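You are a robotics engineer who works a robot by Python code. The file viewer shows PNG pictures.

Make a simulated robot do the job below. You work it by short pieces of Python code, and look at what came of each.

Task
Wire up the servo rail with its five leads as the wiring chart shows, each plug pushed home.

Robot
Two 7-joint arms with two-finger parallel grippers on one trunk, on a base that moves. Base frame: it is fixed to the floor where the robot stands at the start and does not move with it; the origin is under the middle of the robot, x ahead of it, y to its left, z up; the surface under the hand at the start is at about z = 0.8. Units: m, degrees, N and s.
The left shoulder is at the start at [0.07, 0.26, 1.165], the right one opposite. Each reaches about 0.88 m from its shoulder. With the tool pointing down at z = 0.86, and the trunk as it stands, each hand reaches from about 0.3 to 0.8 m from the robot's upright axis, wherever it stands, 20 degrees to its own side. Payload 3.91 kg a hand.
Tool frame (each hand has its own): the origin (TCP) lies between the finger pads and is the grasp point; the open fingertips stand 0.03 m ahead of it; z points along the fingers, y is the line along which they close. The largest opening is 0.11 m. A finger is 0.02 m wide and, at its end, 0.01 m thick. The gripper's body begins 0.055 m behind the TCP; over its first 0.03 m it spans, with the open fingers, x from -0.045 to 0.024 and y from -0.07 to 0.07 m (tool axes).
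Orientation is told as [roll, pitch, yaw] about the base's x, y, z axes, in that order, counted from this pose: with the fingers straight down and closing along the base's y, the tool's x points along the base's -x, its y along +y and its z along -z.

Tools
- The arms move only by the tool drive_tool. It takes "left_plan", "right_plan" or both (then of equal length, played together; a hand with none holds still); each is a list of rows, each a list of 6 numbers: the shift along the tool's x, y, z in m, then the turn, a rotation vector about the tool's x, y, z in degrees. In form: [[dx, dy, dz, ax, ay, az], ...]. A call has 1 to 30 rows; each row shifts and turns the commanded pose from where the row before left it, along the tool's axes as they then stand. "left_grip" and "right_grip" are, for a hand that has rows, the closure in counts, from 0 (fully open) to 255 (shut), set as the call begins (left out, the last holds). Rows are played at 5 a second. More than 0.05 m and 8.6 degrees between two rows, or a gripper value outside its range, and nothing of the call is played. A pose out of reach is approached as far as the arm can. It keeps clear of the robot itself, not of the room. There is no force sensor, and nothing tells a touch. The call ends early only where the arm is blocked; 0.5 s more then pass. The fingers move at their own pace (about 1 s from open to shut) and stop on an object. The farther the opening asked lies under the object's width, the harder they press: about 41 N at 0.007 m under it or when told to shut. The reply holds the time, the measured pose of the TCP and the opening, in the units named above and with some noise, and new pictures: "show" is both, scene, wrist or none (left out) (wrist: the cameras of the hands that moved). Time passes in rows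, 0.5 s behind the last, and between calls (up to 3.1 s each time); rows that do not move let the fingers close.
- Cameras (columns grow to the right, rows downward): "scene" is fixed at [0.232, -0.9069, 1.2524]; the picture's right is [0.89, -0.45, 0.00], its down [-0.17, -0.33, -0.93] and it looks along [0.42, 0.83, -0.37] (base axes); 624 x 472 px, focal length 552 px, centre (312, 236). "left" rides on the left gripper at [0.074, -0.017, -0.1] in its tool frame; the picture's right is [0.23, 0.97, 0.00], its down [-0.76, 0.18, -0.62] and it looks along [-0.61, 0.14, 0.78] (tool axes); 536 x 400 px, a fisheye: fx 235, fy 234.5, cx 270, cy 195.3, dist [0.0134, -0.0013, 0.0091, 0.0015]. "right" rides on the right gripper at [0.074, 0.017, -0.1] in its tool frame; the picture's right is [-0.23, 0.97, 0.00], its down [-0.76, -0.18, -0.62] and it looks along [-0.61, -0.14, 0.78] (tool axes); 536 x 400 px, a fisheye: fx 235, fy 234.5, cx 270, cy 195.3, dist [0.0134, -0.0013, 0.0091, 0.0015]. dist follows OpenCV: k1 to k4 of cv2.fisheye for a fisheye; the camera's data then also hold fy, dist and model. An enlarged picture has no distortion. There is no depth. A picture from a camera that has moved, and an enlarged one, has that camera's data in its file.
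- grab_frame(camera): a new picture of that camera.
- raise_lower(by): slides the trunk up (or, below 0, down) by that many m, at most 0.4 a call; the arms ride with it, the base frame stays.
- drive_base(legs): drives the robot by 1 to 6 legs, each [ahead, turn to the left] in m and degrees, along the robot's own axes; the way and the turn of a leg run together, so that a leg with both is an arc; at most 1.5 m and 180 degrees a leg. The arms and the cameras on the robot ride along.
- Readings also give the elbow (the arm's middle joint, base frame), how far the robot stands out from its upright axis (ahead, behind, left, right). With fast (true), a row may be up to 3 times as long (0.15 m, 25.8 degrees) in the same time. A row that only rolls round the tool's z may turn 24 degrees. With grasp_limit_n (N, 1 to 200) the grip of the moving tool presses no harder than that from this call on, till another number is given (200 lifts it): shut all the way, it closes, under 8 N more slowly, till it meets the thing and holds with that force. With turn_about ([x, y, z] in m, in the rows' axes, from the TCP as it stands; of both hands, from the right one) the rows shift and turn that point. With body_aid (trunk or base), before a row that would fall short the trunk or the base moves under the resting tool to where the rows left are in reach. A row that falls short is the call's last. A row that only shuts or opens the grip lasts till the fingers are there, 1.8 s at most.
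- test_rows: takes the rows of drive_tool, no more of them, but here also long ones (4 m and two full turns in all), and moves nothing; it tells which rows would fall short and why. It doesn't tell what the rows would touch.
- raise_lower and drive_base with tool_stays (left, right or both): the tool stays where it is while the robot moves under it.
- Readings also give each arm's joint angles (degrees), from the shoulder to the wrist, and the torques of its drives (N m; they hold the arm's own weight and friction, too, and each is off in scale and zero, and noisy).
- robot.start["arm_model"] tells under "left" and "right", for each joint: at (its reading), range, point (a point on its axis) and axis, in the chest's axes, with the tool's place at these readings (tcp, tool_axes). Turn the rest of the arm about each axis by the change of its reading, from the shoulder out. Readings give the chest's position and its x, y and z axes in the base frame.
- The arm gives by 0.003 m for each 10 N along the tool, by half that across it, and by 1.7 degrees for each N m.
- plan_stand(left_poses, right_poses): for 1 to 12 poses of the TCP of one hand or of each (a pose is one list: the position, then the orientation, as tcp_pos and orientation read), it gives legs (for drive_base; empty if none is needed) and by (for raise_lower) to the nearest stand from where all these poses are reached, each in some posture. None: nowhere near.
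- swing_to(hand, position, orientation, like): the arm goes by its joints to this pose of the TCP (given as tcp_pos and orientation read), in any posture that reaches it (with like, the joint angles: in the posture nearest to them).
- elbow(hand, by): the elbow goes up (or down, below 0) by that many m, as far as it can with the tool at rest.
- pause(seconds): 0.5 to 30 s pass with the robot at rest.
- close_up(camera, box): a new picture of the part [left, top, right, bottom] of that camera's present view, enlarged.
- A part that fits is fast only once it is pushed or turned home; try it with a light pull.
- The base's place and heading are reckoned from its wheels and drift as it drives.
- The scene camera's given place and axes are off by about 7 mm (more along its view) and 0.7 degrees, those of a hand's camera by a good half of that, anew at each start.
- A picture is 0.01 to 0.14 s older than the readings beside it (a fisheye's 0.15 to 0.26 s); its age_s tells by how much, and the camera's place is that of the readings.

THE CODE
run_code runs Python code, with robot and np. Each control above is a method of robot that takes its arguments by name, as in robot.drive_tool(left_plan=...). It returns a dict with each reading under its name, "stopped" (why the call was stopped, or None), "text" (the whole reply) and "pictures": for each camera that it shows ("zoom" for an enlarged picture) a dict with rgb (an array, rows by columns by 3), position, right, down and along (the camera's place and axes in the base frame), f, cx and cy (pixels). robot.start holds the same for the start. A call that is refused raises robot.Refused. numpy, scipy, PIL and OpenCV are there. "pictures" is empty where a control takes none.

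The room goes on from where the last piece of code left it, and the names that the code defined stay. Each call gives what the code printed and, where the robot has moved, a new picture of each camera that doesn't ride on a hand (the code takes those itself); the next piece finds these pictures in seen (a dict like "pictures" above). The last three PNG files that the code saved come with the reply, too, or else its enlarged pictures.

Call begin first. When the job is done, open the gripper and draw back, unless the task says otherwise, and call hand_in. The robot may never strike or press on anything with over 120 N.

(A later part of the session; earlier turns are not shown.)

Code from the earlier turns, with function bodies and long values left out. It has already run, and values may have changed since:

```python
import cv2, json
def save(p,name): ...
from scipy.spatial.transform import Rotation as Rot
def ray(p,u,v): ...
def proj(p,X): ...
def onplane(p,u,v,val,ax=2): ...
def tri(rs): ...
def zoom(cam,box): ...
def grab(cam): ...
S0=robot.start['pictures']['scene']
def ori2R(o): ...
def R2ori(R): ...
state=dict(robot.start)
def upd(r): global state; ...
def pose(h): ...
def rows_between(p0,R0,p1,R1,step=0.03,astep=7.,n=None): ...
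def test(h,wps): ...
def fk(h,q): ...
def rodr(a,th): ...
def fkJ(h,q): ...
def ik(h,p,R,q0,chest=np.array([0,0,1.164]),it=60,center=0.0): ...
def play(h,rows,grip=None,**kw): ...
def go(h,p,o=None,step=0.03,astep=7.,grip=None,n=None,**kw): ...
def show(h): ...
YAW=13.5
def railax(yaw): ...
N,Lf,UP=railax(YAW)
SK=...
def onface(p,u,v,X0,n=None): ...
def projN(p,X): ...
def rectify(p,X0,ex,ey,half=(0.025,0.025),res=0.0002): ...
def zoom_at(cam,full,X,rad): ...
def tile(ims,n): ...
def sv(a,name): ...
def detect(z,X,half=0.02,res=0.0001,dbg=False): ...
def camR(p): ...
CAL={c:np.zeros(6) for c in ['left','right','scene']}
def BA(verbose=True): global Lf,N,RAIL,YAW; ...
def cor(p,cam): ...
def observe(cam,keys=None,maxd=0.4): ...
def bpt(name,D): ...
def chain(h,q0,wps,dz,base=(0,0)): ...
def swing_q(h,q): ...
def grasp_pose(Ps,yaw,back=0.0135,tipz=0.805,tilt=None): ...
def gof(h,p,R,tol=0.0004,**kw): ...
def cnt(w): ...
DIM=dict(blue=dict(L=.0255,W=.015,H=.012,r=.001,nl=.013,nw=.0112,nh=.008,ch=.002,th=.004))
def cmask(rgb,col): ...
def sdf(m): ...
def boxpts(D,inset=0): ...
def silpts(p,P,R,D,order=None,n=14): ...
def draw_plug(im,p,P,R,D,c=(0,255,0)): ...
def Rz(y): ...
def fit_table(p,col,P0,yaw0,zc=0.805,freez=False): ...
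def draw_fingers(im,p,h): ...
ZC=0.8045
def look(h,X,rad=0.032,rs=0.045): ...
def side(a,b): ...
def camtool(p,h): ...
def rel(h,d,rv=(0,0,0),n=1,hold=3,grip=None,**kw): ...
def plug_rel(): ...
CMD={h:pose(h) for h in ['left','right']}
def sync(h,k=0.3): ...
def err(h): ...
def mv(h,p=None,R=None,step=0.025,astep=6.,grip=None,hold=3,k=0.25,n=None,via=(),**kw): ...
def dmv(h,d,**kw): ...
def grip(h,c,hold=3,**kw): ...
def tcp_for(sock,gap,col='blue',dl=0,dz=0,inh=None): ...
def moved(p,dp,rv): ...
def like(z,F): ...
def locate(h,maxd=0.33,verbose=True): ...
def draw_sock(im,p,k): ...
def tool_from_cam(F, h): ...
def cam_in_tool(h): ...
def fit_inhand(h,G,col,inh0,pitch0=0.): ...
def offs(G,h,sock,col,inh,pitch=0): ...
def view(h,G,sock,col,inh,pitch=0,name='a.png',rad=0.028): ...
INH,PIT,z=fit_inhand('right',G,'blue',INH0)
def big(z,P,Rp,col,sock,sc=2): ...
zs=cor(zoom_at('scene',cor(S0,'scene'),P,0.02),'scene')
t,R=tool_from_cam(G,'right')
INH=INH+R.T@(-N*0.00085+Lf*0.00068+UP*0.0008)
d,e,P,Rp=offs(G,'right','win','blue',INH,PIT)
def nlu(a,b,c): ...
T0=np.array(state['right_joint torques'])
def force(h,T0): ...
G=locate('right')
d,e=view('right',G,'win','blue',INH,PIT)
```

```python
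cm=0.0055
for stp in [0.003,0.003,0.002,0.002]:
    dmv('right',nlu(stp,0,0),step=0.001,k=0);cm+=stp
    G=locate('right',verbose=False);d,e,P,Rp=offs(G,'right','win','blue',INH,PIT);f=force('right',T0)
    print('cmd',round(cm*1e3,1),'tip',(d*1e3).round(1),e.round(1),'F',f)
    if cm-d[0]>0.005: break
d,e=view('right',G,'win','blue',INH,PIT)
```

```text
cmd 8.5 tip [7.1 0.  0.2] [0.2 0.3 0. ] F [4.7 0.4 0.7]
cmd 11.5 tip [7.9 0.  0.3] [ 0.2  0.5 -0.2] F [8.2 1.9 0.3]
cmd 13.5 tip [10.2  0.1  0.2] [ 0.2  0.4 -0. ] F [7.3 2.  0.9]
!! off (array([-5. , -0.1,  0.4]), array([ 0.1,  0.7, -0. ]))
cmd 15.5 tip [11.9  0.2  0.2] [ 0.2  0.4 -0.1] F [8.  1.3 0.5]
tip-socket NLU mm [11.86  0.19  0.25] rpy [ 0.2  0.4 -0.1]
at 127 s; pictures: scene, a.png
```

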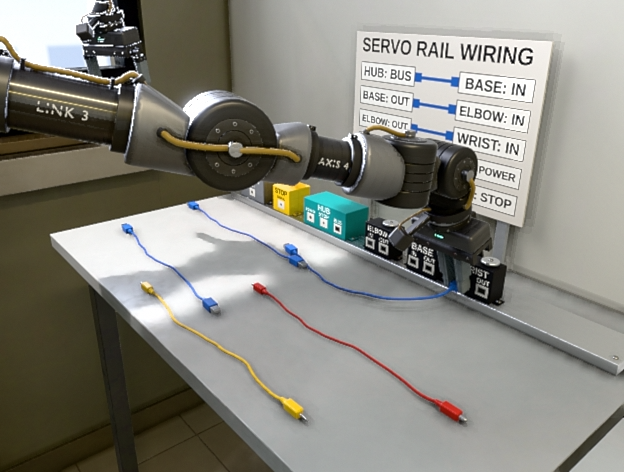

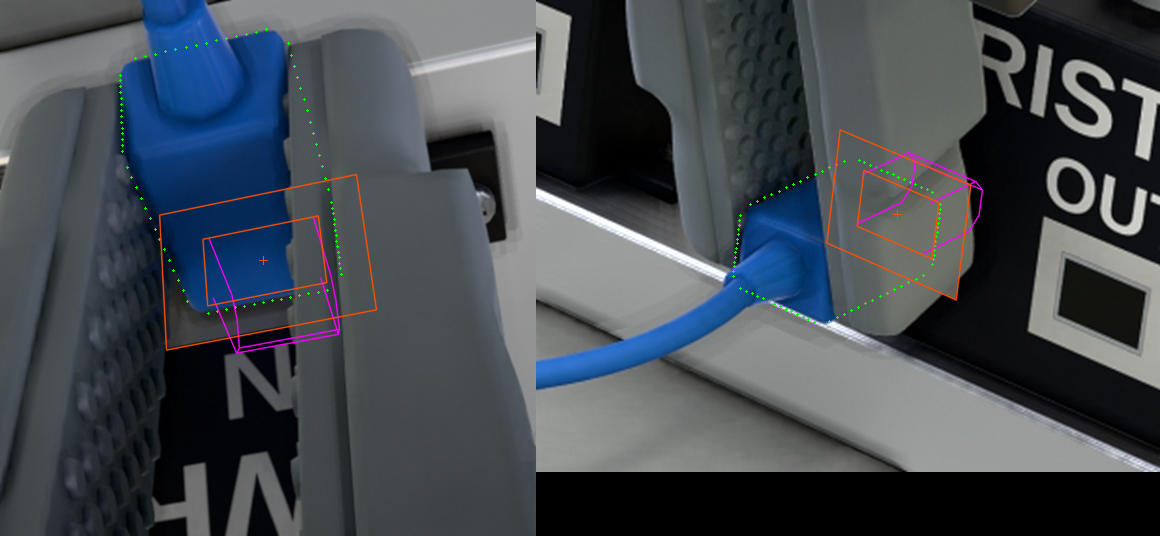

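```python
for stp in [0.002,0.002,0.002]:
    dmv('right',nlu(stp,0,0),step=0.001,k=0);cm+=stp
    G=locate('right',verbose=False);d,e,P,Rp=offs(G,'right','win','blue',INH,PIT);f=force('right',T0)
    print('cmd',round(cm*1e3,1),'tip',(d*1e3).round(1),e.round(1),'F',f,state['right_joint angles'])
    if f[0]>20: break
d,e=view('right',G,'win','blue',INH,PIT)
```

```text
!! off (array([-4.1, -1.2,  0.3]), array([-0.1,  1. , -0.1]))
cmd 17.5 tip [12.5  0.   0.3] [ 0.2  0.6 -0. ] F [10.3  0.6  1.3] [68.3, 7.4, 2.7, 15.0, -16.4, -64.7, -4.3]
!! off (array([-5.9, -1.2,  0.5]), array([-0. ,  1.3, -0. ]))
cmd 19.5 tip [12.7  0.1  0.2] [ 0.3  0.9 -0. ] F [15.6  0.2  1.4] [69.0, 6.6, 4.4, 13.6, -11.7, -64.8, -9.1]
!! off (array([-7.8, -1.3,  0.6]), array([ 0. ,  1.5, -0.1]))
cmd 21.5 tip [13.1  0.1  0. ] [0.4 1.1 0.1] F [21.8  0.1  0.1] [69.0, 4.8, 9.1, 13.9, -0.3, -65.7, -20.9]
tip-socket NLU mm [13.05  0.12  0.  ] rpy [0.4 1.1 0.1]
at 130 s; pictures: scene, a.png
```

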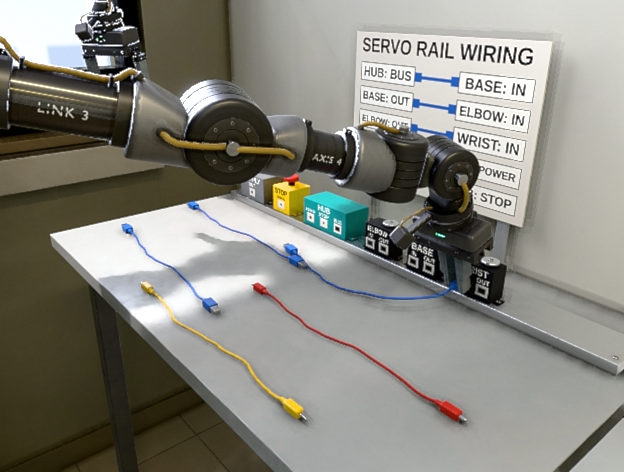

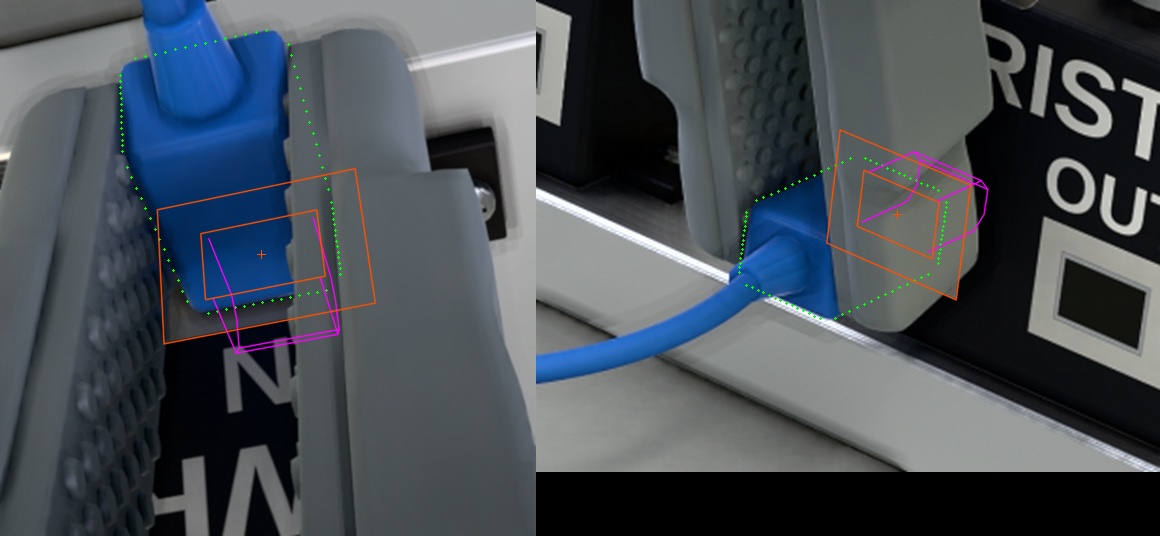

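```python
for stp in [-0.0085,-0.0025,0.0035]:
    dmv('right',nlu(stp,0,0),step=0.002,k=0);cm+=stp
    G=locate('right',verbose=False);d,e,P,Rp=offs(G,'right','win','blue',INH,PIT);f=force('right',T0)
    print('cmd',round(cm*1e3,1),'tip',(d*1e3).round(1),e.round(1),'F',f)
grip('right',cnt(0.024),hold=4);show('right')
dmv('right',nlu(-0.008,0,0.035),step=0.008,k=0);show('right')
def seat_view(socks,name='a.png'):
    ims=[]
    for sock,col in socks:
        zs=cor(zoom_at('scene',cor(S0,'scene'),SK[sock]-N*0.01,0.02),'scene')
        ims.append(zs['rgb'].copy());ims.append(draw_sock(draw_plug(zs['rgb'].copy(),zs,SK[sock],Rz(YAW),DIM[col]),zs,sock))
    sv(tile(ims,2),name)
seat_view([('win','blue')])
```

```text
cmd 13.0 tip [12.7  0.1  0.2] [ 0.2  0.1 -0. ] F [2.4 2.4 2.4]
cmd 10.5 tip [12.3  0.1  0.2] [ 0.2 -0.3 -0. ] F [-7.9  3.   3.4]
cmd 14.0 tip [12.5  0.2  0.1] [0.3 0.  0. ] F [-0.1  0.9  3.1]
right [ 0.7908 -0.317   0.864 ] [0.1, -19.6, 12.4] w 0.0249 q [63.8, 4.1, 9.8, 25.3, -1.1, -70.7, -20.5] t 135.6
right [ 0.7826 -0.3172  0.8973] [0.1, -19.6, 12.4] w 0.0249 q [60.4, 3.4, 10.1, 39.1, -1.5, -81.1, -20.0] t 137.3
at 137 s; pictures: scene, a.png
```

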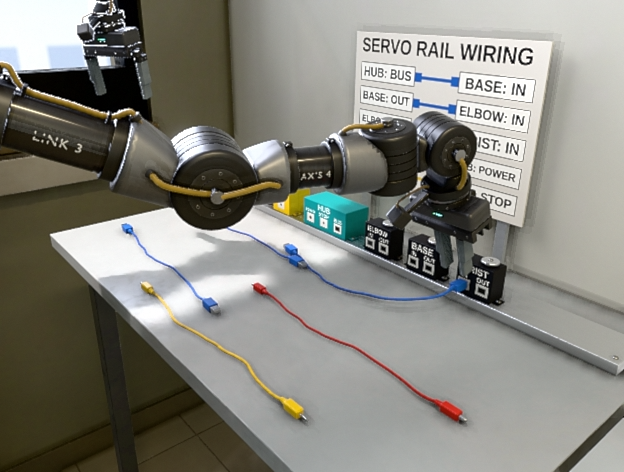

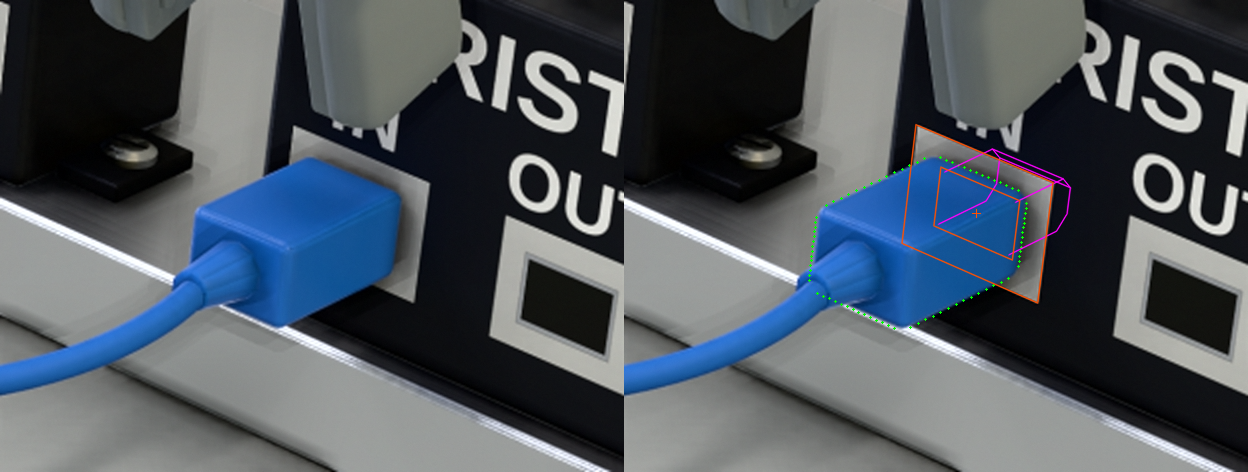

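```python
sync('right',0.5)
mv('right',[0.66,-0.12,0.93],[0,-20,40],via=[(CMD['right'][0]+nlu(-0.04,0,0.04),None)]);show('right')
F=cor(grab('right'),'right');save(F,'a.png')
zs=cor(zoom('scene',[250,215,370,305]),'scene');save(zs,'b.png')
```

```text
right [ 0.6584 -0.12    0.9324] [-0.2, -20.1, 40.0] w 0.0249 q [41.7, -10.8, -6.7, 82.4, 18.4, -108.2, -44.9] t 140.8
at 141 s; pictures: scene, a.png, b.png
```

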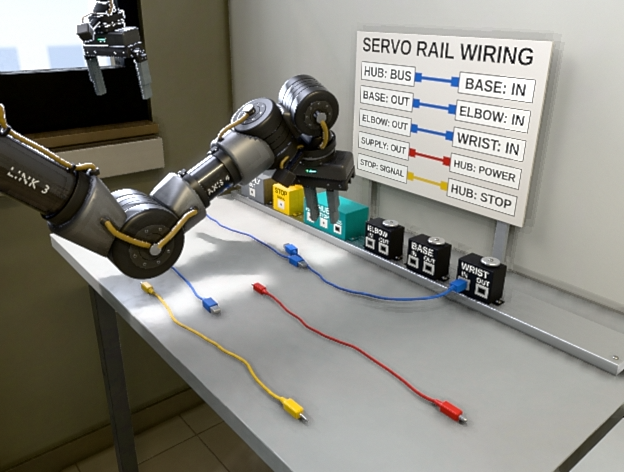

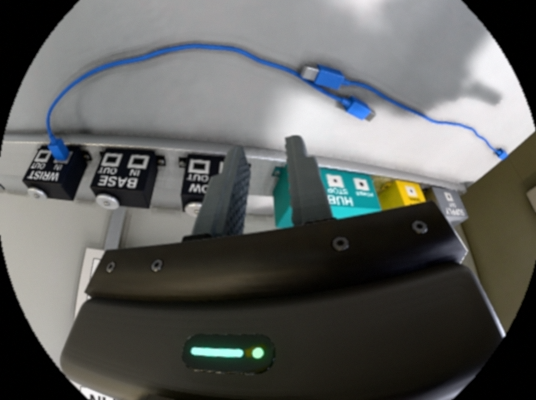

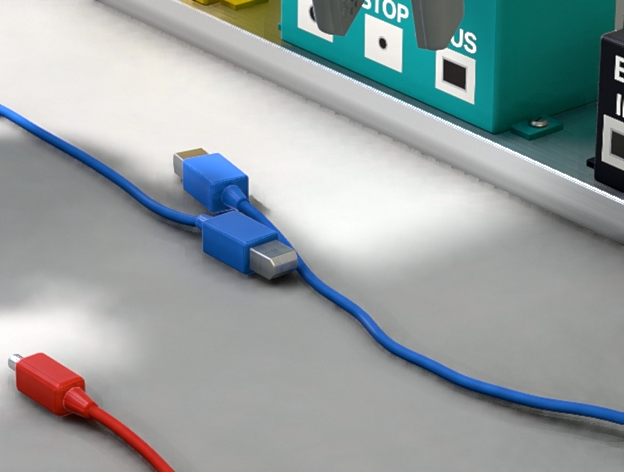

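```python
def topmap(p,c,half=0.06,z=0.805,res=0.0002):
    # up = +x, left = +y
    return rectify(p,np.array([c[0],c[1],z]),np.array([0,-1.,0]),np.array([-1.,0,0]),(half,half),res)
c0=onplane(F,360,110,0.806);print(c0, onplane(F,343,102,0.806),onplane(F,372,116,0.806))
gp,gR=grasp_pose(c0+[0,0.013,0],88)
mv('right',gp+[0,0,0.04],gR,hold=4);show('right')
F=cor(grab('right'),'right');z=cor(zoom_at('right',F,c0,0.045),'right')
P1,y1,e=fit_table(z,'blue',c0+[0,0.013,0],88,zc=ZC);print(P1,y1,e)
sv(side(draw_plug(z['rgb'].copy(),z,P1,Rz(y1),DIM['blue']),topmap(z,c0,0.05,0.802)),'a.png')
```

```text
[ 0.6516 -0.0029  0.806 ] [ 0.6531 -0.027   0.806 ] [0.6505 0.0161 0.806 ]
!! ["right hand out of reach, approached as far as the arm can: row 7 (row 7: the arm would meet the robot's body; short by 0.013 m and 5.0 degrees)"] (array([ -4.6, -34.3,  20.2]), array([ -0.1,   0.1, -15.9]))
right [ 0.6537 -0.0481  0.8934] [0.1, -19.9, 72.1] w 0.0249 q [46.3, -17.6, -8.4, 64.6, 42.9, -105.1, -94.9] t 143.3
[0.6501 0.0032 0.8045] 89.66211447254219 1.3880858566174719
at 143 s; pictures: scene, a.png
```

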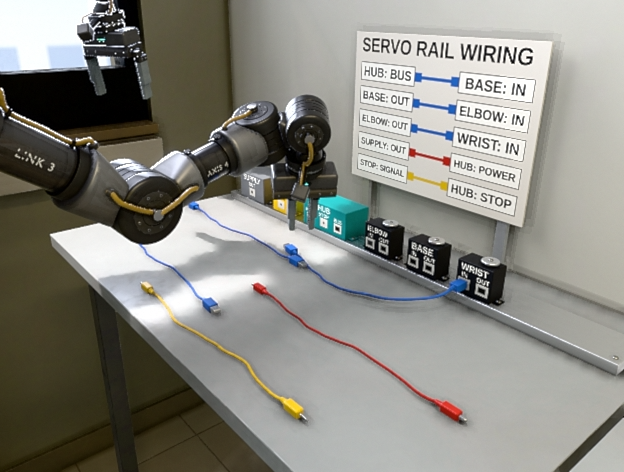

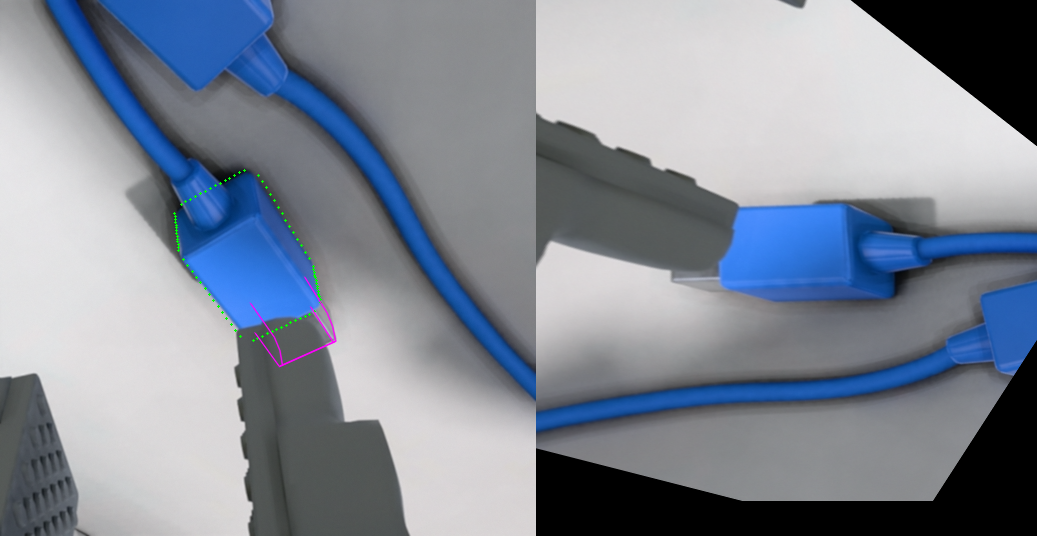

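```python
print(state['right_elbow'])
ch=np.array(state['chest position']);q=np.array(state['right_joint angles']);p,R=pose('right')
r=upd(robot.elbow(hand='right',by=0.04));show('right');print(state['right_elbow'],err('right'))
gp,gR=grasp_pose(P1,y1,back=0.014,tipz=0.8045)
pi,Ri=tcp_for('eout',0.0)
print(test('right',[(gp+[0,0,0.03],R2ori(gR)),(gp,R2ori(gR)),(gp+[0,0,0.06],R2ori(gR)),(pi-N*0.04+[0,0,0.02],R2ori(Ri)),(pi+N*0.022,R2ori(Ri))]))
```

```text
[0.3506, -0.1432, 0.9925]
right [ 0.6535 -0.0486  0.8943] [-0.1, -20.1, 72.0] w 0.0249 q [53.4, -18.6, -12.2, 51.1, 77.0, -104.7, -125.0] t 144.4
[0.3757, -0.1325, 1.032] (array([-0.3, -0.4,  0.9]), array([ 0.1, -0.2, -0.2]))
right hand would fall short: row 1, 2, 3, 4 (row 1: the arm would meet the robot's body; short by 0.037 m and 16.0 degrees; another posture of the arm reaches the last pose; with body_aid the robot looks for a place from which the rows are in reach)
at 144 s; pictures: scene
```

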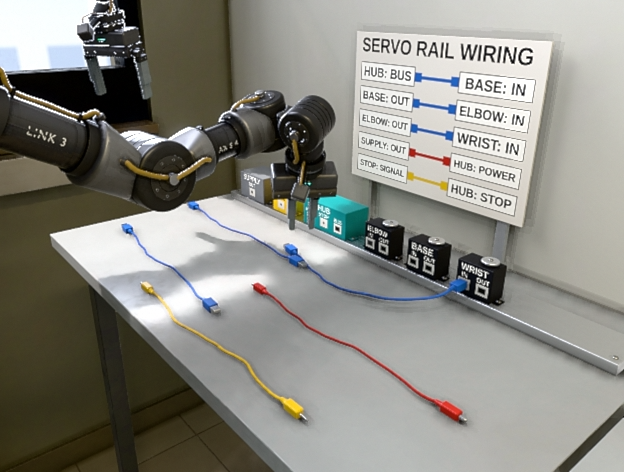

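```python
r=upd(robot.elbow(hand='right',by=-0.06));show('right');print(state['right_elbow'],err('right'))
def selfmotion(h,p,R,q,ch=None,n=24,stp=12):
    ch=np.array(state['chest position']) if ch is None else ch
    q,e,mg,el=ik(h,p,R,q,ch);out=[(q,e,el)]
    for sg in(1,-1):
        qq=q.copy();prev=None;o=[]
        for i in range(n):
            nv=np.linalg.svd(fkJ(h,qq)[2])[2][-1]
            nv*=sg*np.sign(nv[4]) if prev is None else np.sign(nv@prev)
            prev=nv;qq,e,mg,el=ik(h,p,R,qq+nv*stp,ch,it=8)
            if e>0.002: break
            o.append((qq,e,el))
        out=out+o if sg>0 else o[::-1]+out
    for qq,e,el in out[::2]: print(qq.round(0),round(e,4),el.round(2))
selfmotion('right',gp,gR,state['right_joint angles'])
print();selfmotion('right',gp,gR,[97.5,4.4,-131.9,47.0,-48.6,43.1,51.7])
```

```text
right [ 0.6536 -0.0486  0.8944] [-0.1, -20.0, 72.0] w 0.0249 q [47.5, -17.5, -10.4, 62.5, 50.5, -105.4, -100.8] t 145.5
[0.3565, -0.1439, 0.9978] (array([-0.2, -0.5,  1. ]), array([ 0. , -0.2, -0.2]))
[ 75. -11. -48.   2. -71. -24.   0.] 0.0 [ 0.43 -0.17  1.14]
[ 73.  -9. -47.   8. -73. -26.   3.] 0.0 [ 0.43 -0.18  1.13]
[ 69.  -7. -32.  15. -73. -41.  -0.] 0.0 [ 0.43 -0.2   1.11]
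[ 64.  -7. -17.  20. -72. -57.  -5.] 0.0 [ 0.42 -0.2   1.08]
[ 59.  -9.  -2.  27. -69. -72. -13.] 0.0 [ 0.41 -0.2   1.05]
[ 54. -13.   9.  35. -62. -84. -24.] 0.0 [ 0.39 -0.18  1.03]
[ 50. -16.  15.  44. -49. -92. -38.] 0.0 [ 0.37 -0.16  1.01]
[ 47. -19.  14.  50. -33. -95. -53.] 0.0 [ 0.35 -0.15  1.  ]
[ 45. -20.  11.  54. -15. -96. -68.] 0.0 [ 0.35 -0.14  0.99]
[ 45. -21.   7.  55.   3. -97. -83.] 0.0 [ 0.34 -0.13  0.99]
[ 46. -21.   3.  53.  21. -96. -98.] 0.0 [ 0.35 -0.12  1.  ]
[  49.  -23.    3.   48.   39.  -94. -113.] 0.0 [ 0.35 -0.12  1.01]

[ 77. -15. -93.   2. -71.  18.  19.] 0.0 [ 0.42 -0.13  1.14]
[ 76. -11. -77.   8. -73.   3.  16.] 0.0 [ 0.43 -0.16  1.14]
[ 76.  -9. -76.  14. -73.  -0.  18.] 0.0 [ 0.43 -0.17  1.13]
[ 77.  -5. -88.  26. -69.   9.  30.] 0.0 [ 0.43 -0.19  1.13]
[  80.   -3. -102.   35.  -62.   18.   42.] 0.0 [ 0.44 -0.21  1.14]
[  83.   -2. -115.   43.  -51.   26.   55.] 0.0 [ 0.44 -0.22  1.16]
[  87.   -2. -128.   48.  -38.   31.   67.] 0.0 [ 0.44 -0.22  1.18]
[  91.   -4. -141.   52.  -24.   34.   80.] 0.0 [ 0.45 -0.22  1.2 ]
at 146 s; pictures: scene
```

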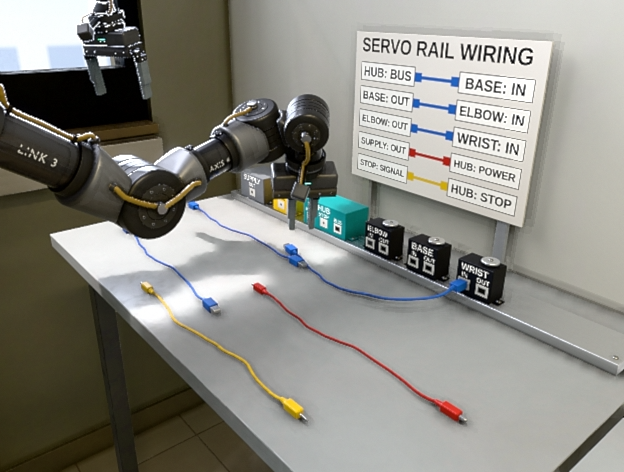

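```python
sync('right',0.5)
mv('right',[0.68,-0.24,0.94],[0,-30,0],via=[(CMD['right'][0]+[0,-0.03,0.03],None)]);show('right');print(state['right_elbow'])
r=upd(robot.elbow(hand='right',by=0.02));show('right');print(state['right_elbow'],err('right'))
```

```text
right [ 0.6795 -0.2426  0.938 ] [0.2, -30.0, -0.2] w 0.0249 q [43.8, 5.2, -25.4, 84.2, 66.9, -101.5, -42.4] t 149.2
[0.3548, -0.2836, 0.9677]
right [ 0.6795 -0.2423  0.9379] [0.2, -30.1, -0.1] w 0.0249 q [46.6, 6.0, -30.0, 80.6, 81.0, -103.5, -52.8] t 150.0
[0.364, -0.2843, 0.9799] (array([-0.7, -1.5, -1.6]), array([ 0.1, -0.1,  0. ]))
at 150 s; pictures: scene
```

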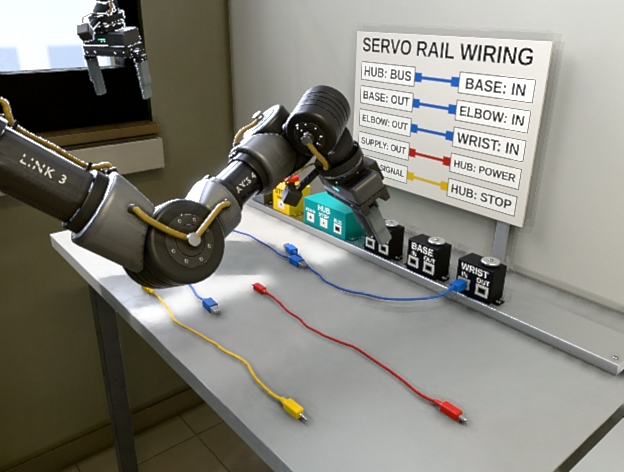

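```python
r=upd(robot.elbow(hand='right',by=-0.05));show('right');print(state['right_elbow'])
ch=np.array(state['chest position'])
def q5scan(h,p,o,q):
    R=ori2R(o);q,e,mg,el=ik(h,np.array(p),R,q,ch);out=[]
    for sg in(1,-1):
        qq=q.copy();prev=None
        for i in range(25):
            nv=np.linalg.svd(fkJ(h,qq)[2])[2][-1]
            nv*=sg*np.sign(nv[4]) if prev is None else np.sign(nv@prev)
            prev=nv;qq,e,mg,el=ik(h,np.array(p),R,qq+nv*10,ch,it=6)
            if e>0.002: break
            out.append((el[2],qq))
    z,qq=min(out,key=lambda a:a[0]);return round(z,3),qq.round(0)
qc=state['right_joint angles']
for p,o in [([0.68,-0.24,0.94],[0,-30,0]),([0.68,-0.24,0.96],[30,-30,0]),([0.68,-0.24,0.96],[-30,-30,0]),([0.72,-0.27,1.1],[0,-70,0]),([0.72,-0.2,1.1],[0,-70,30]),([0.72,-0.35,1.1],[0,-70,-30])]:
    print(p,o,q5scan('right',p,o,qc))
```

```text
right [ 0.6793 -0.2423  0.9378] [0.2, -29.9, -0.3] w 0.0249 q [38.9, 2.8, -14.3, 89.5, 33.3, -99.0, -19.0] t 151.5
[0.3315, -0.2709, 0.9408]
[0.68, -0.24, 0.94] [0, -30, 0] (np.float64(0.937), array([ 37.,  -0.,  -3.,  91.,   1., -98.,   2.]))
[0.68, -0.24, 0.96] [30, -30, 0] (np.float64(0.985), array([  47.,  -12.,   24.,   84.,   36., -109.,  -54.]))
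[0.68, -0.24, 0.96] [-30, -30, 0] (np.float64(0.99), array([  48.,    8.,  -27.,   82.,  -37., -111.,   58.]))
[0.72, -0.27, 1.1] [0, -70, 0] (np.float64(0.94), array([ 38.,  -0.,   3., 104.,  -4., -72.,   2.]))
Traceback (most recent call last):
  File "code47", line 17, in <module>
    print(p,o,q5scan('right',p,o,qc))
              ~~~~~~^^^^^^^^^^^^^^^^
  File "code47", line 14, in q5scan
    z,qq=min(out,key=lambda a:a[0]);return round(z,3),qq.round(0)
         ~~~^^^^^^^^^^^^^^^^^^^^^^^
ValueError: min() iterable argument is empty
at 151 s; pictures: scene
```

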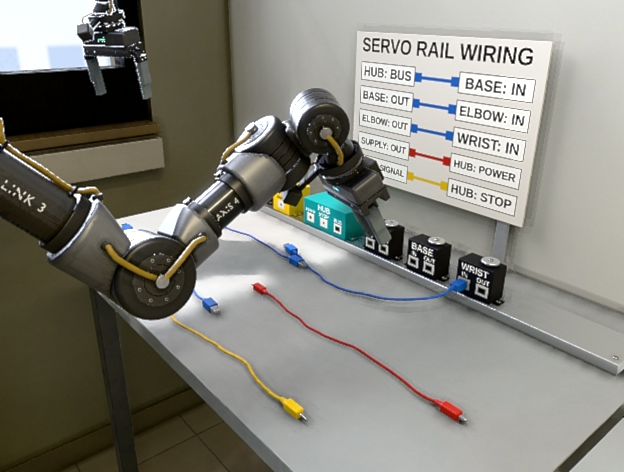

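```python
mv('right',[0.70,-0.24,0.95],[-25,-35,0]);show('right')
r=upd(robot.elbow(hand='right',by=-0.05));show('right');print(state['right_elbow'])
mv('right',[0.70,-0.24,0.95],[20,-35,0]);show('right')
r=upd(robot.elbow(hand='right',by=0.01));show('right');print(state['right_elbow'])
```

```text
right [ 0.7    -0.2394  0.9481] [-24.6, -35.2, -0.3] w 0.0249 q [52.0, 15.4, -53.8, 81.4, 36.8, -100.8, 10.8] t 153.1
right [ 0.7002 -0.2392  0.9482] [-24.6, -35.2, -0.3] w 0.0249 q [48.5, 14.7, -40.9, 83.9, 0.7, -100.0, 35.8] t 154.3
[0.3631, -0.3377, 0.9893]
right [ 0.7    -0.2395  0.9484] [20.1, -35.0, -0.1] w 0.0249 q [44.4, -16.3, 33.7, 86.7, -13.1, -96.5, -17.6] t 156.6
right [ 0.7004 -0.2404  0.9483] [20.0, -35.0, 0.0] w 0.0249 q [45.6, -16.5, 38.1, 85.9, -27.7, -96.8, -7.0] t 157.3
[0.3471, -0.1693, 0.9774]
at 157 s; pictures: scene
```

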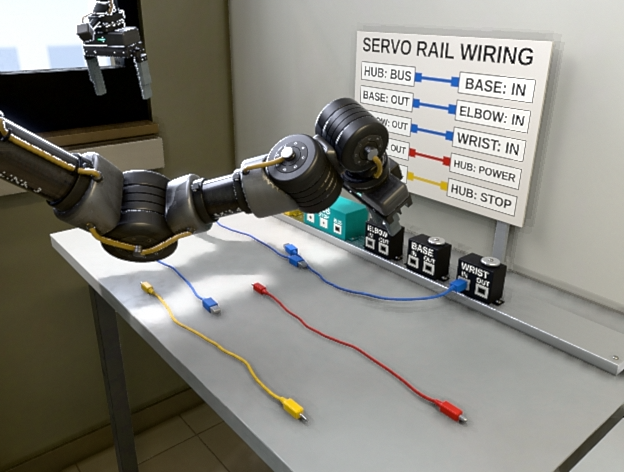

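```python
r=upd(robot.elbow(hand='right',by=0.025));show('right');print(state['right_elbow'])
mv('right',[0.68,-0.2,0.93],[0,-25,20]);show('right');print(state['right_elbow'])
print(test('right',[(gp+[0,0,0.04],R2ori(gR)),(gp,R2ori(gR)),(gp+[0,0,0.05],R2ori(gR)),(pi-N*0.04+[0,0,0.02],R2ori(Ri)),(pi+N*0.022,R2ori(Ri))]))
```

```text
right [ 0.7002 -0.2404  0.9481] [20.0, -35.0, 0.0] w 0.0249 q [51.7, -14.4, 50.8, 77.7, -72.7, -98.4, 27.7] t 158.7
[0.3766, -0.1894, 1.0024]
right [ 0.679  -0.1997  0.9296] [0.1, -25.3, 19.8] w 0.0249 q [40.0, -5.2, -3.7, 85.3, 22.0, -101.8, -34.6] t 161.9
[0.336, -0.2231, 0.9511]
right hand would fall short: row 1, 2, 3, 4 (row 1: the arm would meet the robot's body; short by 0.042 m and 16.0 degrees; another posture of the arm reaches the last pose; with body_aid the robot looks for a place from which the rows are in reach)
at 162 s; pictures: scene
```

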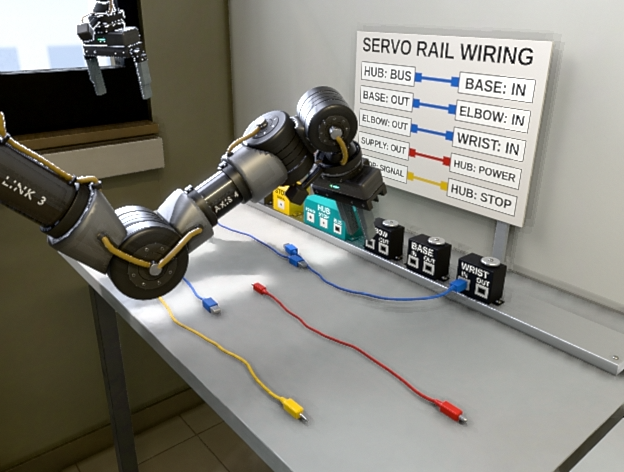

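```python
FIX=[np.eye(3),np.zeros(3)]
def pose(h): return FIX[0]@np.array(state[h+'_tcp_pos'])+FIX[1],FIX[0]@ori2R(state[h+'_orientation'])
def cor(p,cam):
    q=dict(p);R=camR(p);c=CAL[cam];pos=np.array(p['position'])
    if cam!='scene': R=FIX[0]@R;pos=FIX[0]@pos+FIX[1]
    q['position']=pos+R@c[:3];R2=R@Rot.from_rotvec(c[3:]).as_matrix()
    q['right'],q['down'],q['along']=R2.T;q['raw']=p
    return q
def force(h,T0):
    q=np.array(state[h+'_joint angles']);J=fkJ(h,q)[2];dT=np.array(state[h+'_joint torques'])-T0
    Fv=np.array(state['chest axes']).T@np.linalg.lstsq(J[:3].T,dT,rcond=None)[0];return np.array([Fv@N,Fv@Lf,Fv[2]]).round(1)
mv('right',[0.66,-0.22,0.94],[0,-30,0])
r=upd(robot.drive_base(legs=[[0,15]]));print(r['text'])
upd(robot.pause(seconds=0.6))
for h in CMD: CMD[h]=pose(h)
G=locate('right');save(G,'a.png')
```

```text
!! ["right hand out of reach, approached as far as the arm can: row 2 (row 2: the arm would meet the robot's body; short by 0.004 m and 3.0 degrees)"] (array([14.6, 10. , -8.7]), array([-0.3,  3.1, 12.5]))
clock: 166.4
left_tcp_pos: [0.3871, 0.3607, 1.0996]
left_orientation: [-0.1, -9.9, 45.3]
left_gripper_width: 0.1099
left_joint angles: [141.7, 40.5, -130.9, 133.8, -67.8, 16.3, -146.7]
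left_joint torques: [16.49, -4.94, 4.25, -3.38, -0.3, -0.24, 0.05]
left_elbow: [0.2243, 0.512, 1.4433]
right_tcp_pos: [0.6885, -0.1414, 0.9336]
right_orientation: [0.0, -26.9, 18.4]
right_gripper_width: 0.0249
right_joint angles: [40.6, -0.2, -15.7, 86.7, 45.3, -102.8, -40.4]
right_joint torques: [22.19, -2.79, -1.21, 7.16, -0.26, 0.1, -0.06]
right_elbow: [0.3624, -0.2157, 0.9515]
trunk travel left (down, up): [-0.729, 0.211]
robot x, y, heading: [-0.0012, -0.001, 5.6]
stands out: [0.699, 0.284, 0.568, 0.323]
chest position: [0.0007, -0.0001, 1.2189]
chest axes: [[0.9953, 0.0965, -0.0002], [-0.0965, 0.9953, -0.0001], [0.0002, 0.0001, 1.0]]
stopped in leg 1: the robot was blocked (the scanner: something stands in an arm's way); the commanded pose is now the measured one
locate ['pw', 'hs', 'bus', 'eout', 'bin', 'bout'] shift NLU [ 0.7 -1.1  1.3] rot [ 0.1   0.01 -0.  ] rms 0.07
at 167 s; pictures: scene, a.png
```

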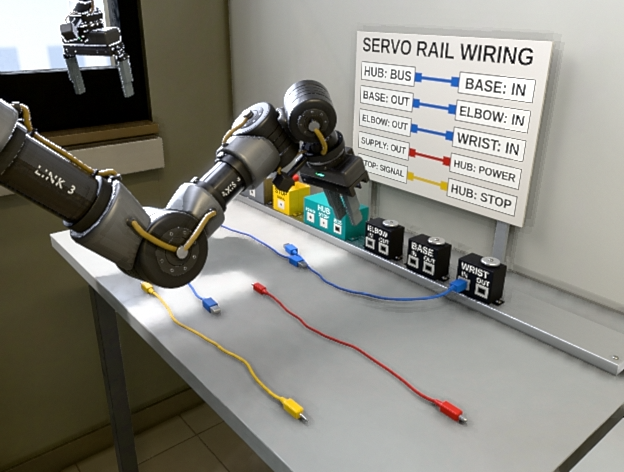

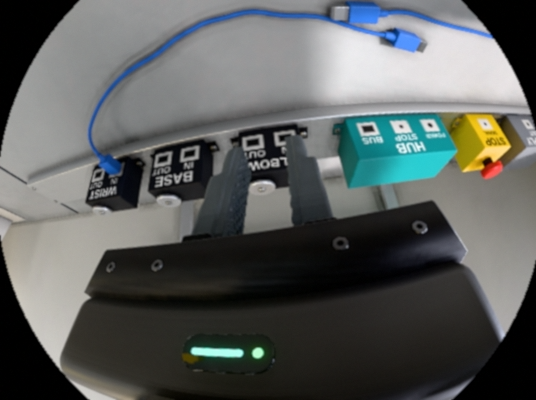

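```python
upd(robot.raise_lower(by=0.07));upd(robot.pause(seconds=0.5))
for h in CMD: CMD[h]=pose(h)
show('right')
path=[(gp+[0,0,0.06],R2ori(gR)),(gp,R2ori(gR)),(gp+[0,0,0.05],R2ori(gR)),(pi-N*0.04+[0,0,0.02],R2ori(Ri)),(pi+N*0.022,R2ori(Ri))]
print(test('right',path))
print(test('right',[([0.66,-0.14,0.90],[0,-20,18])]+path))
```

```text
right [ 0.69   -0.1407  1.003 ] [0.0, -26.9, 18.4] w 0.0249 q [40.6, -0.2, -15.8, 86.7, 45.7, -102.8, -40.7] t 169.0
right hand would fall short: row 1, 2, 3, 4 (row 1: the arm would meet the robot's body; short by 0.006 m and 2.0 degrees; another posture of the arm reaches the last pose; with body_aid the robot looks for a place from which the rows are in reach)
right hand would fall short: row 2, 3, 4, 5 (row 2: the arm would meet the robot's body; short by 0.007 m and 4.0 degrees; another posture of the arm reaches the last pose; with body_aid the robot looks for a place from which the rows are in reach)
at 169 s; pictures: scene
```

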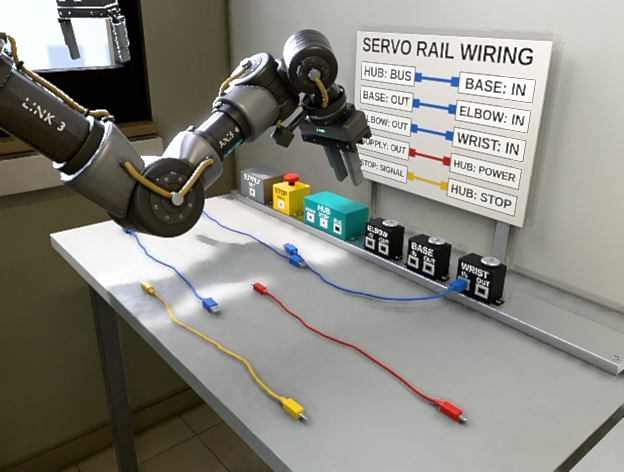

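```python
mv('right',[0.64,-0.24,0.96],[0,-30,5]);show('right')
r=upd(robot.drive_base(legs=[[0,9]]));print(r['stopped'],state['robot x, y, heading'])
upd(robot.pause(seconds=0.6))
for h in CMD: CMD[h]=pose(h)
show('right');G=locate('right')
print(test('right',path))
```

```text
!! ["right hand out of reach, approached as far as the arm can: row 2 (row 2: the arm would meet the robot's body; short by 0.009 m and 1.0 degrees)"] (array([47. , 57. , 28.7]), array([-0.4,  2.2,  8.8]))
right [ 0.6736 -0.1742  0.9887] [-0.1, -27.8, 13.8] w 0.0249 q [38.1, 4.8, -20.3, 90.4, 57.8, -103.8, -44.8] t 170.3
stopped in leg 1: the robot was blocked (the scanner: something stands in an arm's way); the commanded pose is now the measured one [-0.0012, -0.001, 5.6]
right [ 0.6734 -0.1744  0.9889] [-0.2, -27.6, 13.9] w 0.0249 q [38.2, 4.9, -20.4, 90.4, 57.8, -103.8, -44.8] t 172.7
locate ['bus', 'ein', 'eout', 'bin', 'bout'] shift NLU [ 0.8 -1.2 -0.4] rot [0.04 0.12 0.11] rms 0.05
right hand would fall short: row 1, 2, 3, 4 (row 1: the arm would meet the robot's body; short by 0.02 m and 8.0 degrees; another posture of the arm reaches the last pose; with body_aid the robot looks for a place from which the rows are in reach)
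at 173 s; pictures: scene, 599_zoom.png, 600_zoom.png, 601_zoom.png
```

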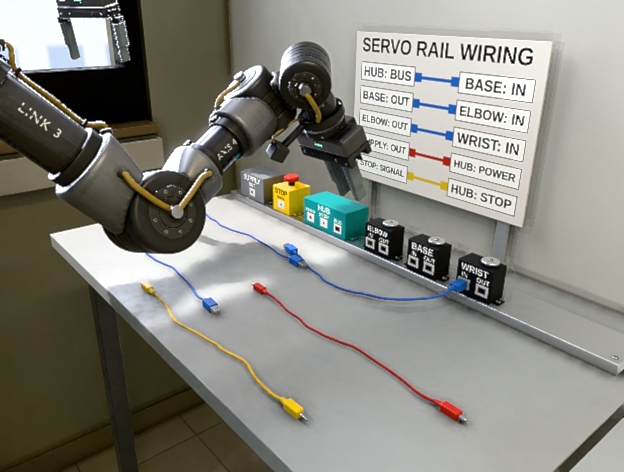

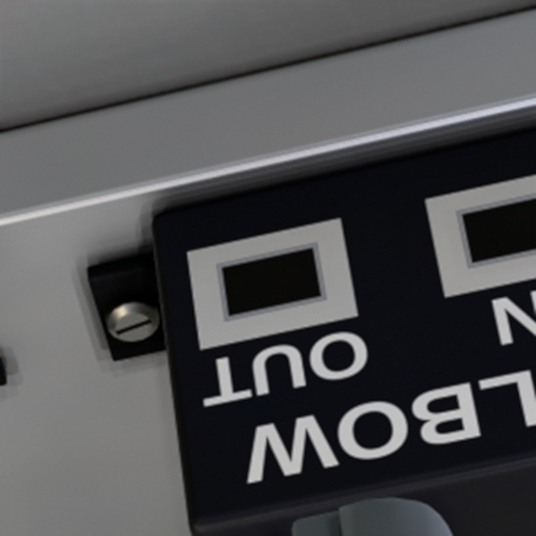

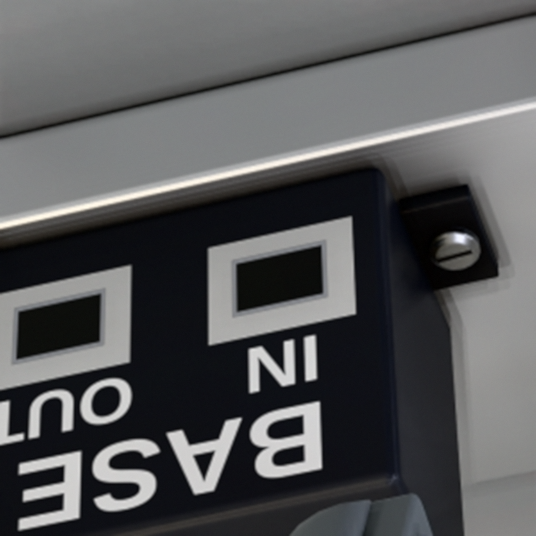

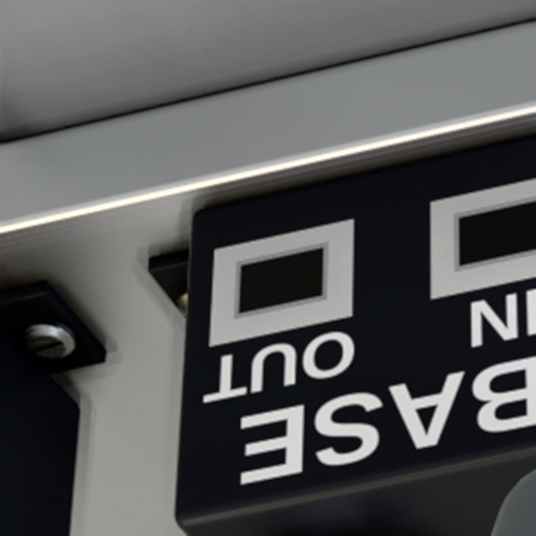

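```python
r=upd(robot.elbow(hand='right',by=-0.02));show('right');sync('right',1)
mv('right',[0.70,-0.24,1.16],[0,-65,5],via=[([0.69,-0.2,1.03],[0,-45,10])]);show('right')
try:
    r=upd(robot.swing_to(hand='right',position=[0.66,-0.24,1.15],orientation=[0,-55,20],like=[85.,40,-80,105,-55,-40,110]));show('right');print(r['stopped'],state['right_elbow'])
except robot.Refused as e: print('refused',e)
```

```text
right [ 0.6734 -0.1745  0.9889] [-0.2, -27.6, 13.9] w 0.0249 q [38.2, 4.9, -20.4, 90.4, 57.8, -103.8, -44.8] t 173.2
right [ 0.7009 -0.2397  1.161 ] [-0.1, -65.1, 4.8] w 0.0249 q [40.3, -7.6, 4.5, 111.0, 52.0, -82.8, -58.8] t 175.7
right [ 0.6588 -0.2395  1.1513] [0.2, -54.9, 19.7] w 0.0249 q [78.9, 56.3, -67.9, 114.0, -57.5, -33.6, 117.2] t 179.9
None [0.3551, -0.5255, 1.2561]
at 180 s; pictures: scene
```

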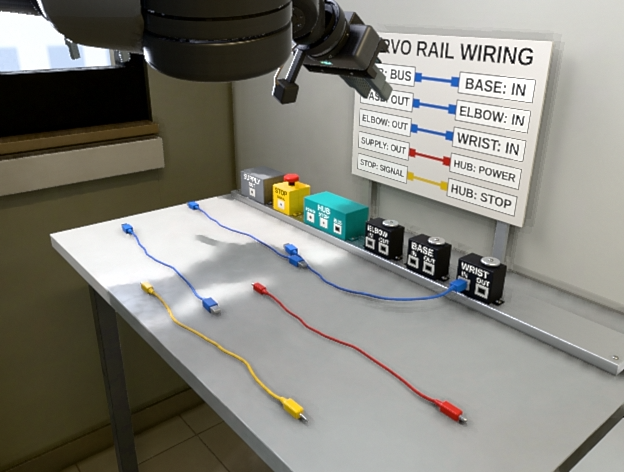

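```python
upd(robot.raise_lower(by=-0.13));upd(robot.pause(seconds=0.5))
for h in CMD: CMD[h]=pose(h)
show('right');print(state['chest position'])
print(test('right',[([0.63,-0.12,0.95],[0,-20,60])]+path))
mv('right',gp+[0,0,0.03],gR,via=[([0.63,-0.12,0.95],[0,-20,60])],grip=cnt(0.025),hold=4);show('right');print(err('right'))
def pick_look(h,col,P0,yaw0,freez=False,rad=0.035):
    F=cor(grab(h),h);z=cor(zoom_at(h,F,P0-railax(yaw0)[0]*0.008,rad),h)
    P,y,e=fit_table(z,col,P0,yaw0,zc=ZCS[col],freez=freez)
    return P,y,e,z
ZCS=dict(blue=0.8045)
P1,y1,e,z=pick_look('right','blue',P1,y1);print(P1,y1,e)
sv(draw_fingers(draw_plug(z['rgb'].copy(),z,P1,Rz(y1),DIM['blue']),z,'right'),'a.png')
```

```text
right [ 0.6601 -0.2402  1.0215] [0.1, -54.8, 19.8] w 0.0249 q [78.8, 56.4, -68.1, 114.0, -57.1, -33.7, 117.0] t 182.7
[0.0, 0.0004, 1.1621]
every row is in reach
right [ 0.6498 -0.0206  0.8607] [-0.3, -19.9, 90.1] w 0.0249 q [88.7, 13.0, -98.7, 62.2, -64.6, 14.0, 57.6] t 186.5
(array([-0. ,  0.3, -1.5]), array([-0.1, -0.2,  0.3]))
[0.6507 0.0053 0.8045] 90.54864831903251 0.8523242969720928
at 187 s; pictures: scene, a.png
```

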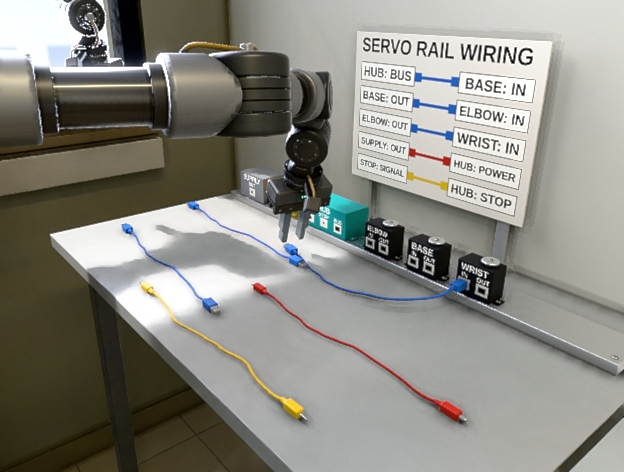

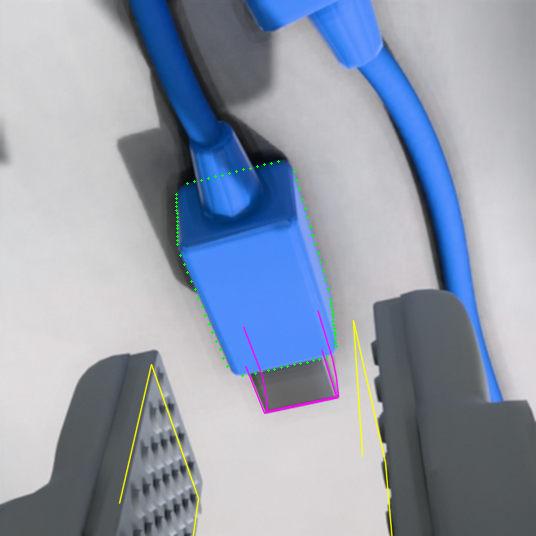

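```python
def camcmd(h):
    F=grab(h);t,R=CMD[h];c,Rc=cam_in_tool(h);q=dict(F);q['position']=t+R@c;q['right'],q['down'],q['along']=(R@Rc).T;q['raw']=F;return q
def pick_look(h,col,P0,yaw0,freez=False,rad=0.035):
    F=camcmd(h);z=like(zoom_at(h,F,P0-railax(yaw0)[0]*0.008,rad),F)
    P,y,e=fit_table(z,col,P0,yaw0,zc=ZCS[col],freez=freez)
    return P,y,e,z
def draw_fingers(im,p,h):
    t,R=CMD[h];w=state[h+'_gripper_width']/2
    for s_ in(-1,1):
        pr=np.array([[.01,s_*w,0],[.01,s_*w,.03],[-.01,s_*w,.03],[-.01,s_*w,0]])
        u=projN(p,t+pr@R.T).round().astype(np.int32);cv2.polylines(im,[u],False,(255,255,0),1,cv2.LINE_AA)
    return im
def descend(h,col,P,y,back=0.014,tipz=0.8042,tilt=None,rev=False):
    ims=[]
    for up in (0.013,0.0):
        P,y,e,z=pick_look(h,col,P,y);print('fit',P,round(y,1),round(e,2))
        ims.append(draw_fingers(draw_plug(z['rgb'].copy(),z,P,Rz(y),DIM[col]),z,h))
        if e>2.5: print('poor fit');sv(tile(ims,len(ims)),'a.png');return None
        gp,gR=grasp_pose(P,y,back,tipz,tilt)
        mv(h,gp+[0,0,up],gR,step=0.006,hold=4,k=0.25 if up else 0);print(err(h))
    P,y,e,z=pick_look(h,col,P,y,freez=True);t,R=CMD[h];inh=R.T@(P-t);print('final fit',P,round(y,1),round(e,2),'inh',inh*1e3)
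    ims.append(draw_fingers(draw_plug(z['rgb'].copy(),z,P,Rz(y),DIM[col]),z,h));sv(tile(ims[1:],2),'a.png')
    return P,y,inh
P1,y1,INH0=descend('right','blue',P1,y1)
```

```text
fit [0.653  0.0055 0.8045] 90.2 0.86
(array([-0.7,  0.1, -0.9]), array([-0.1, -0.2, -0.1]))
fit [0.6517 0.0045 0.8045] 90.4 0.99
(array([ 1.3, -0.5, -1.2]), array([-0.1, -0.3,  0. ]))
final fit [0.6517 0.0044 0.8051] 89.9 0.75 inh [-13.3567   0.0278  33.9203]
at 190 s; pictures: scene, a.png
```

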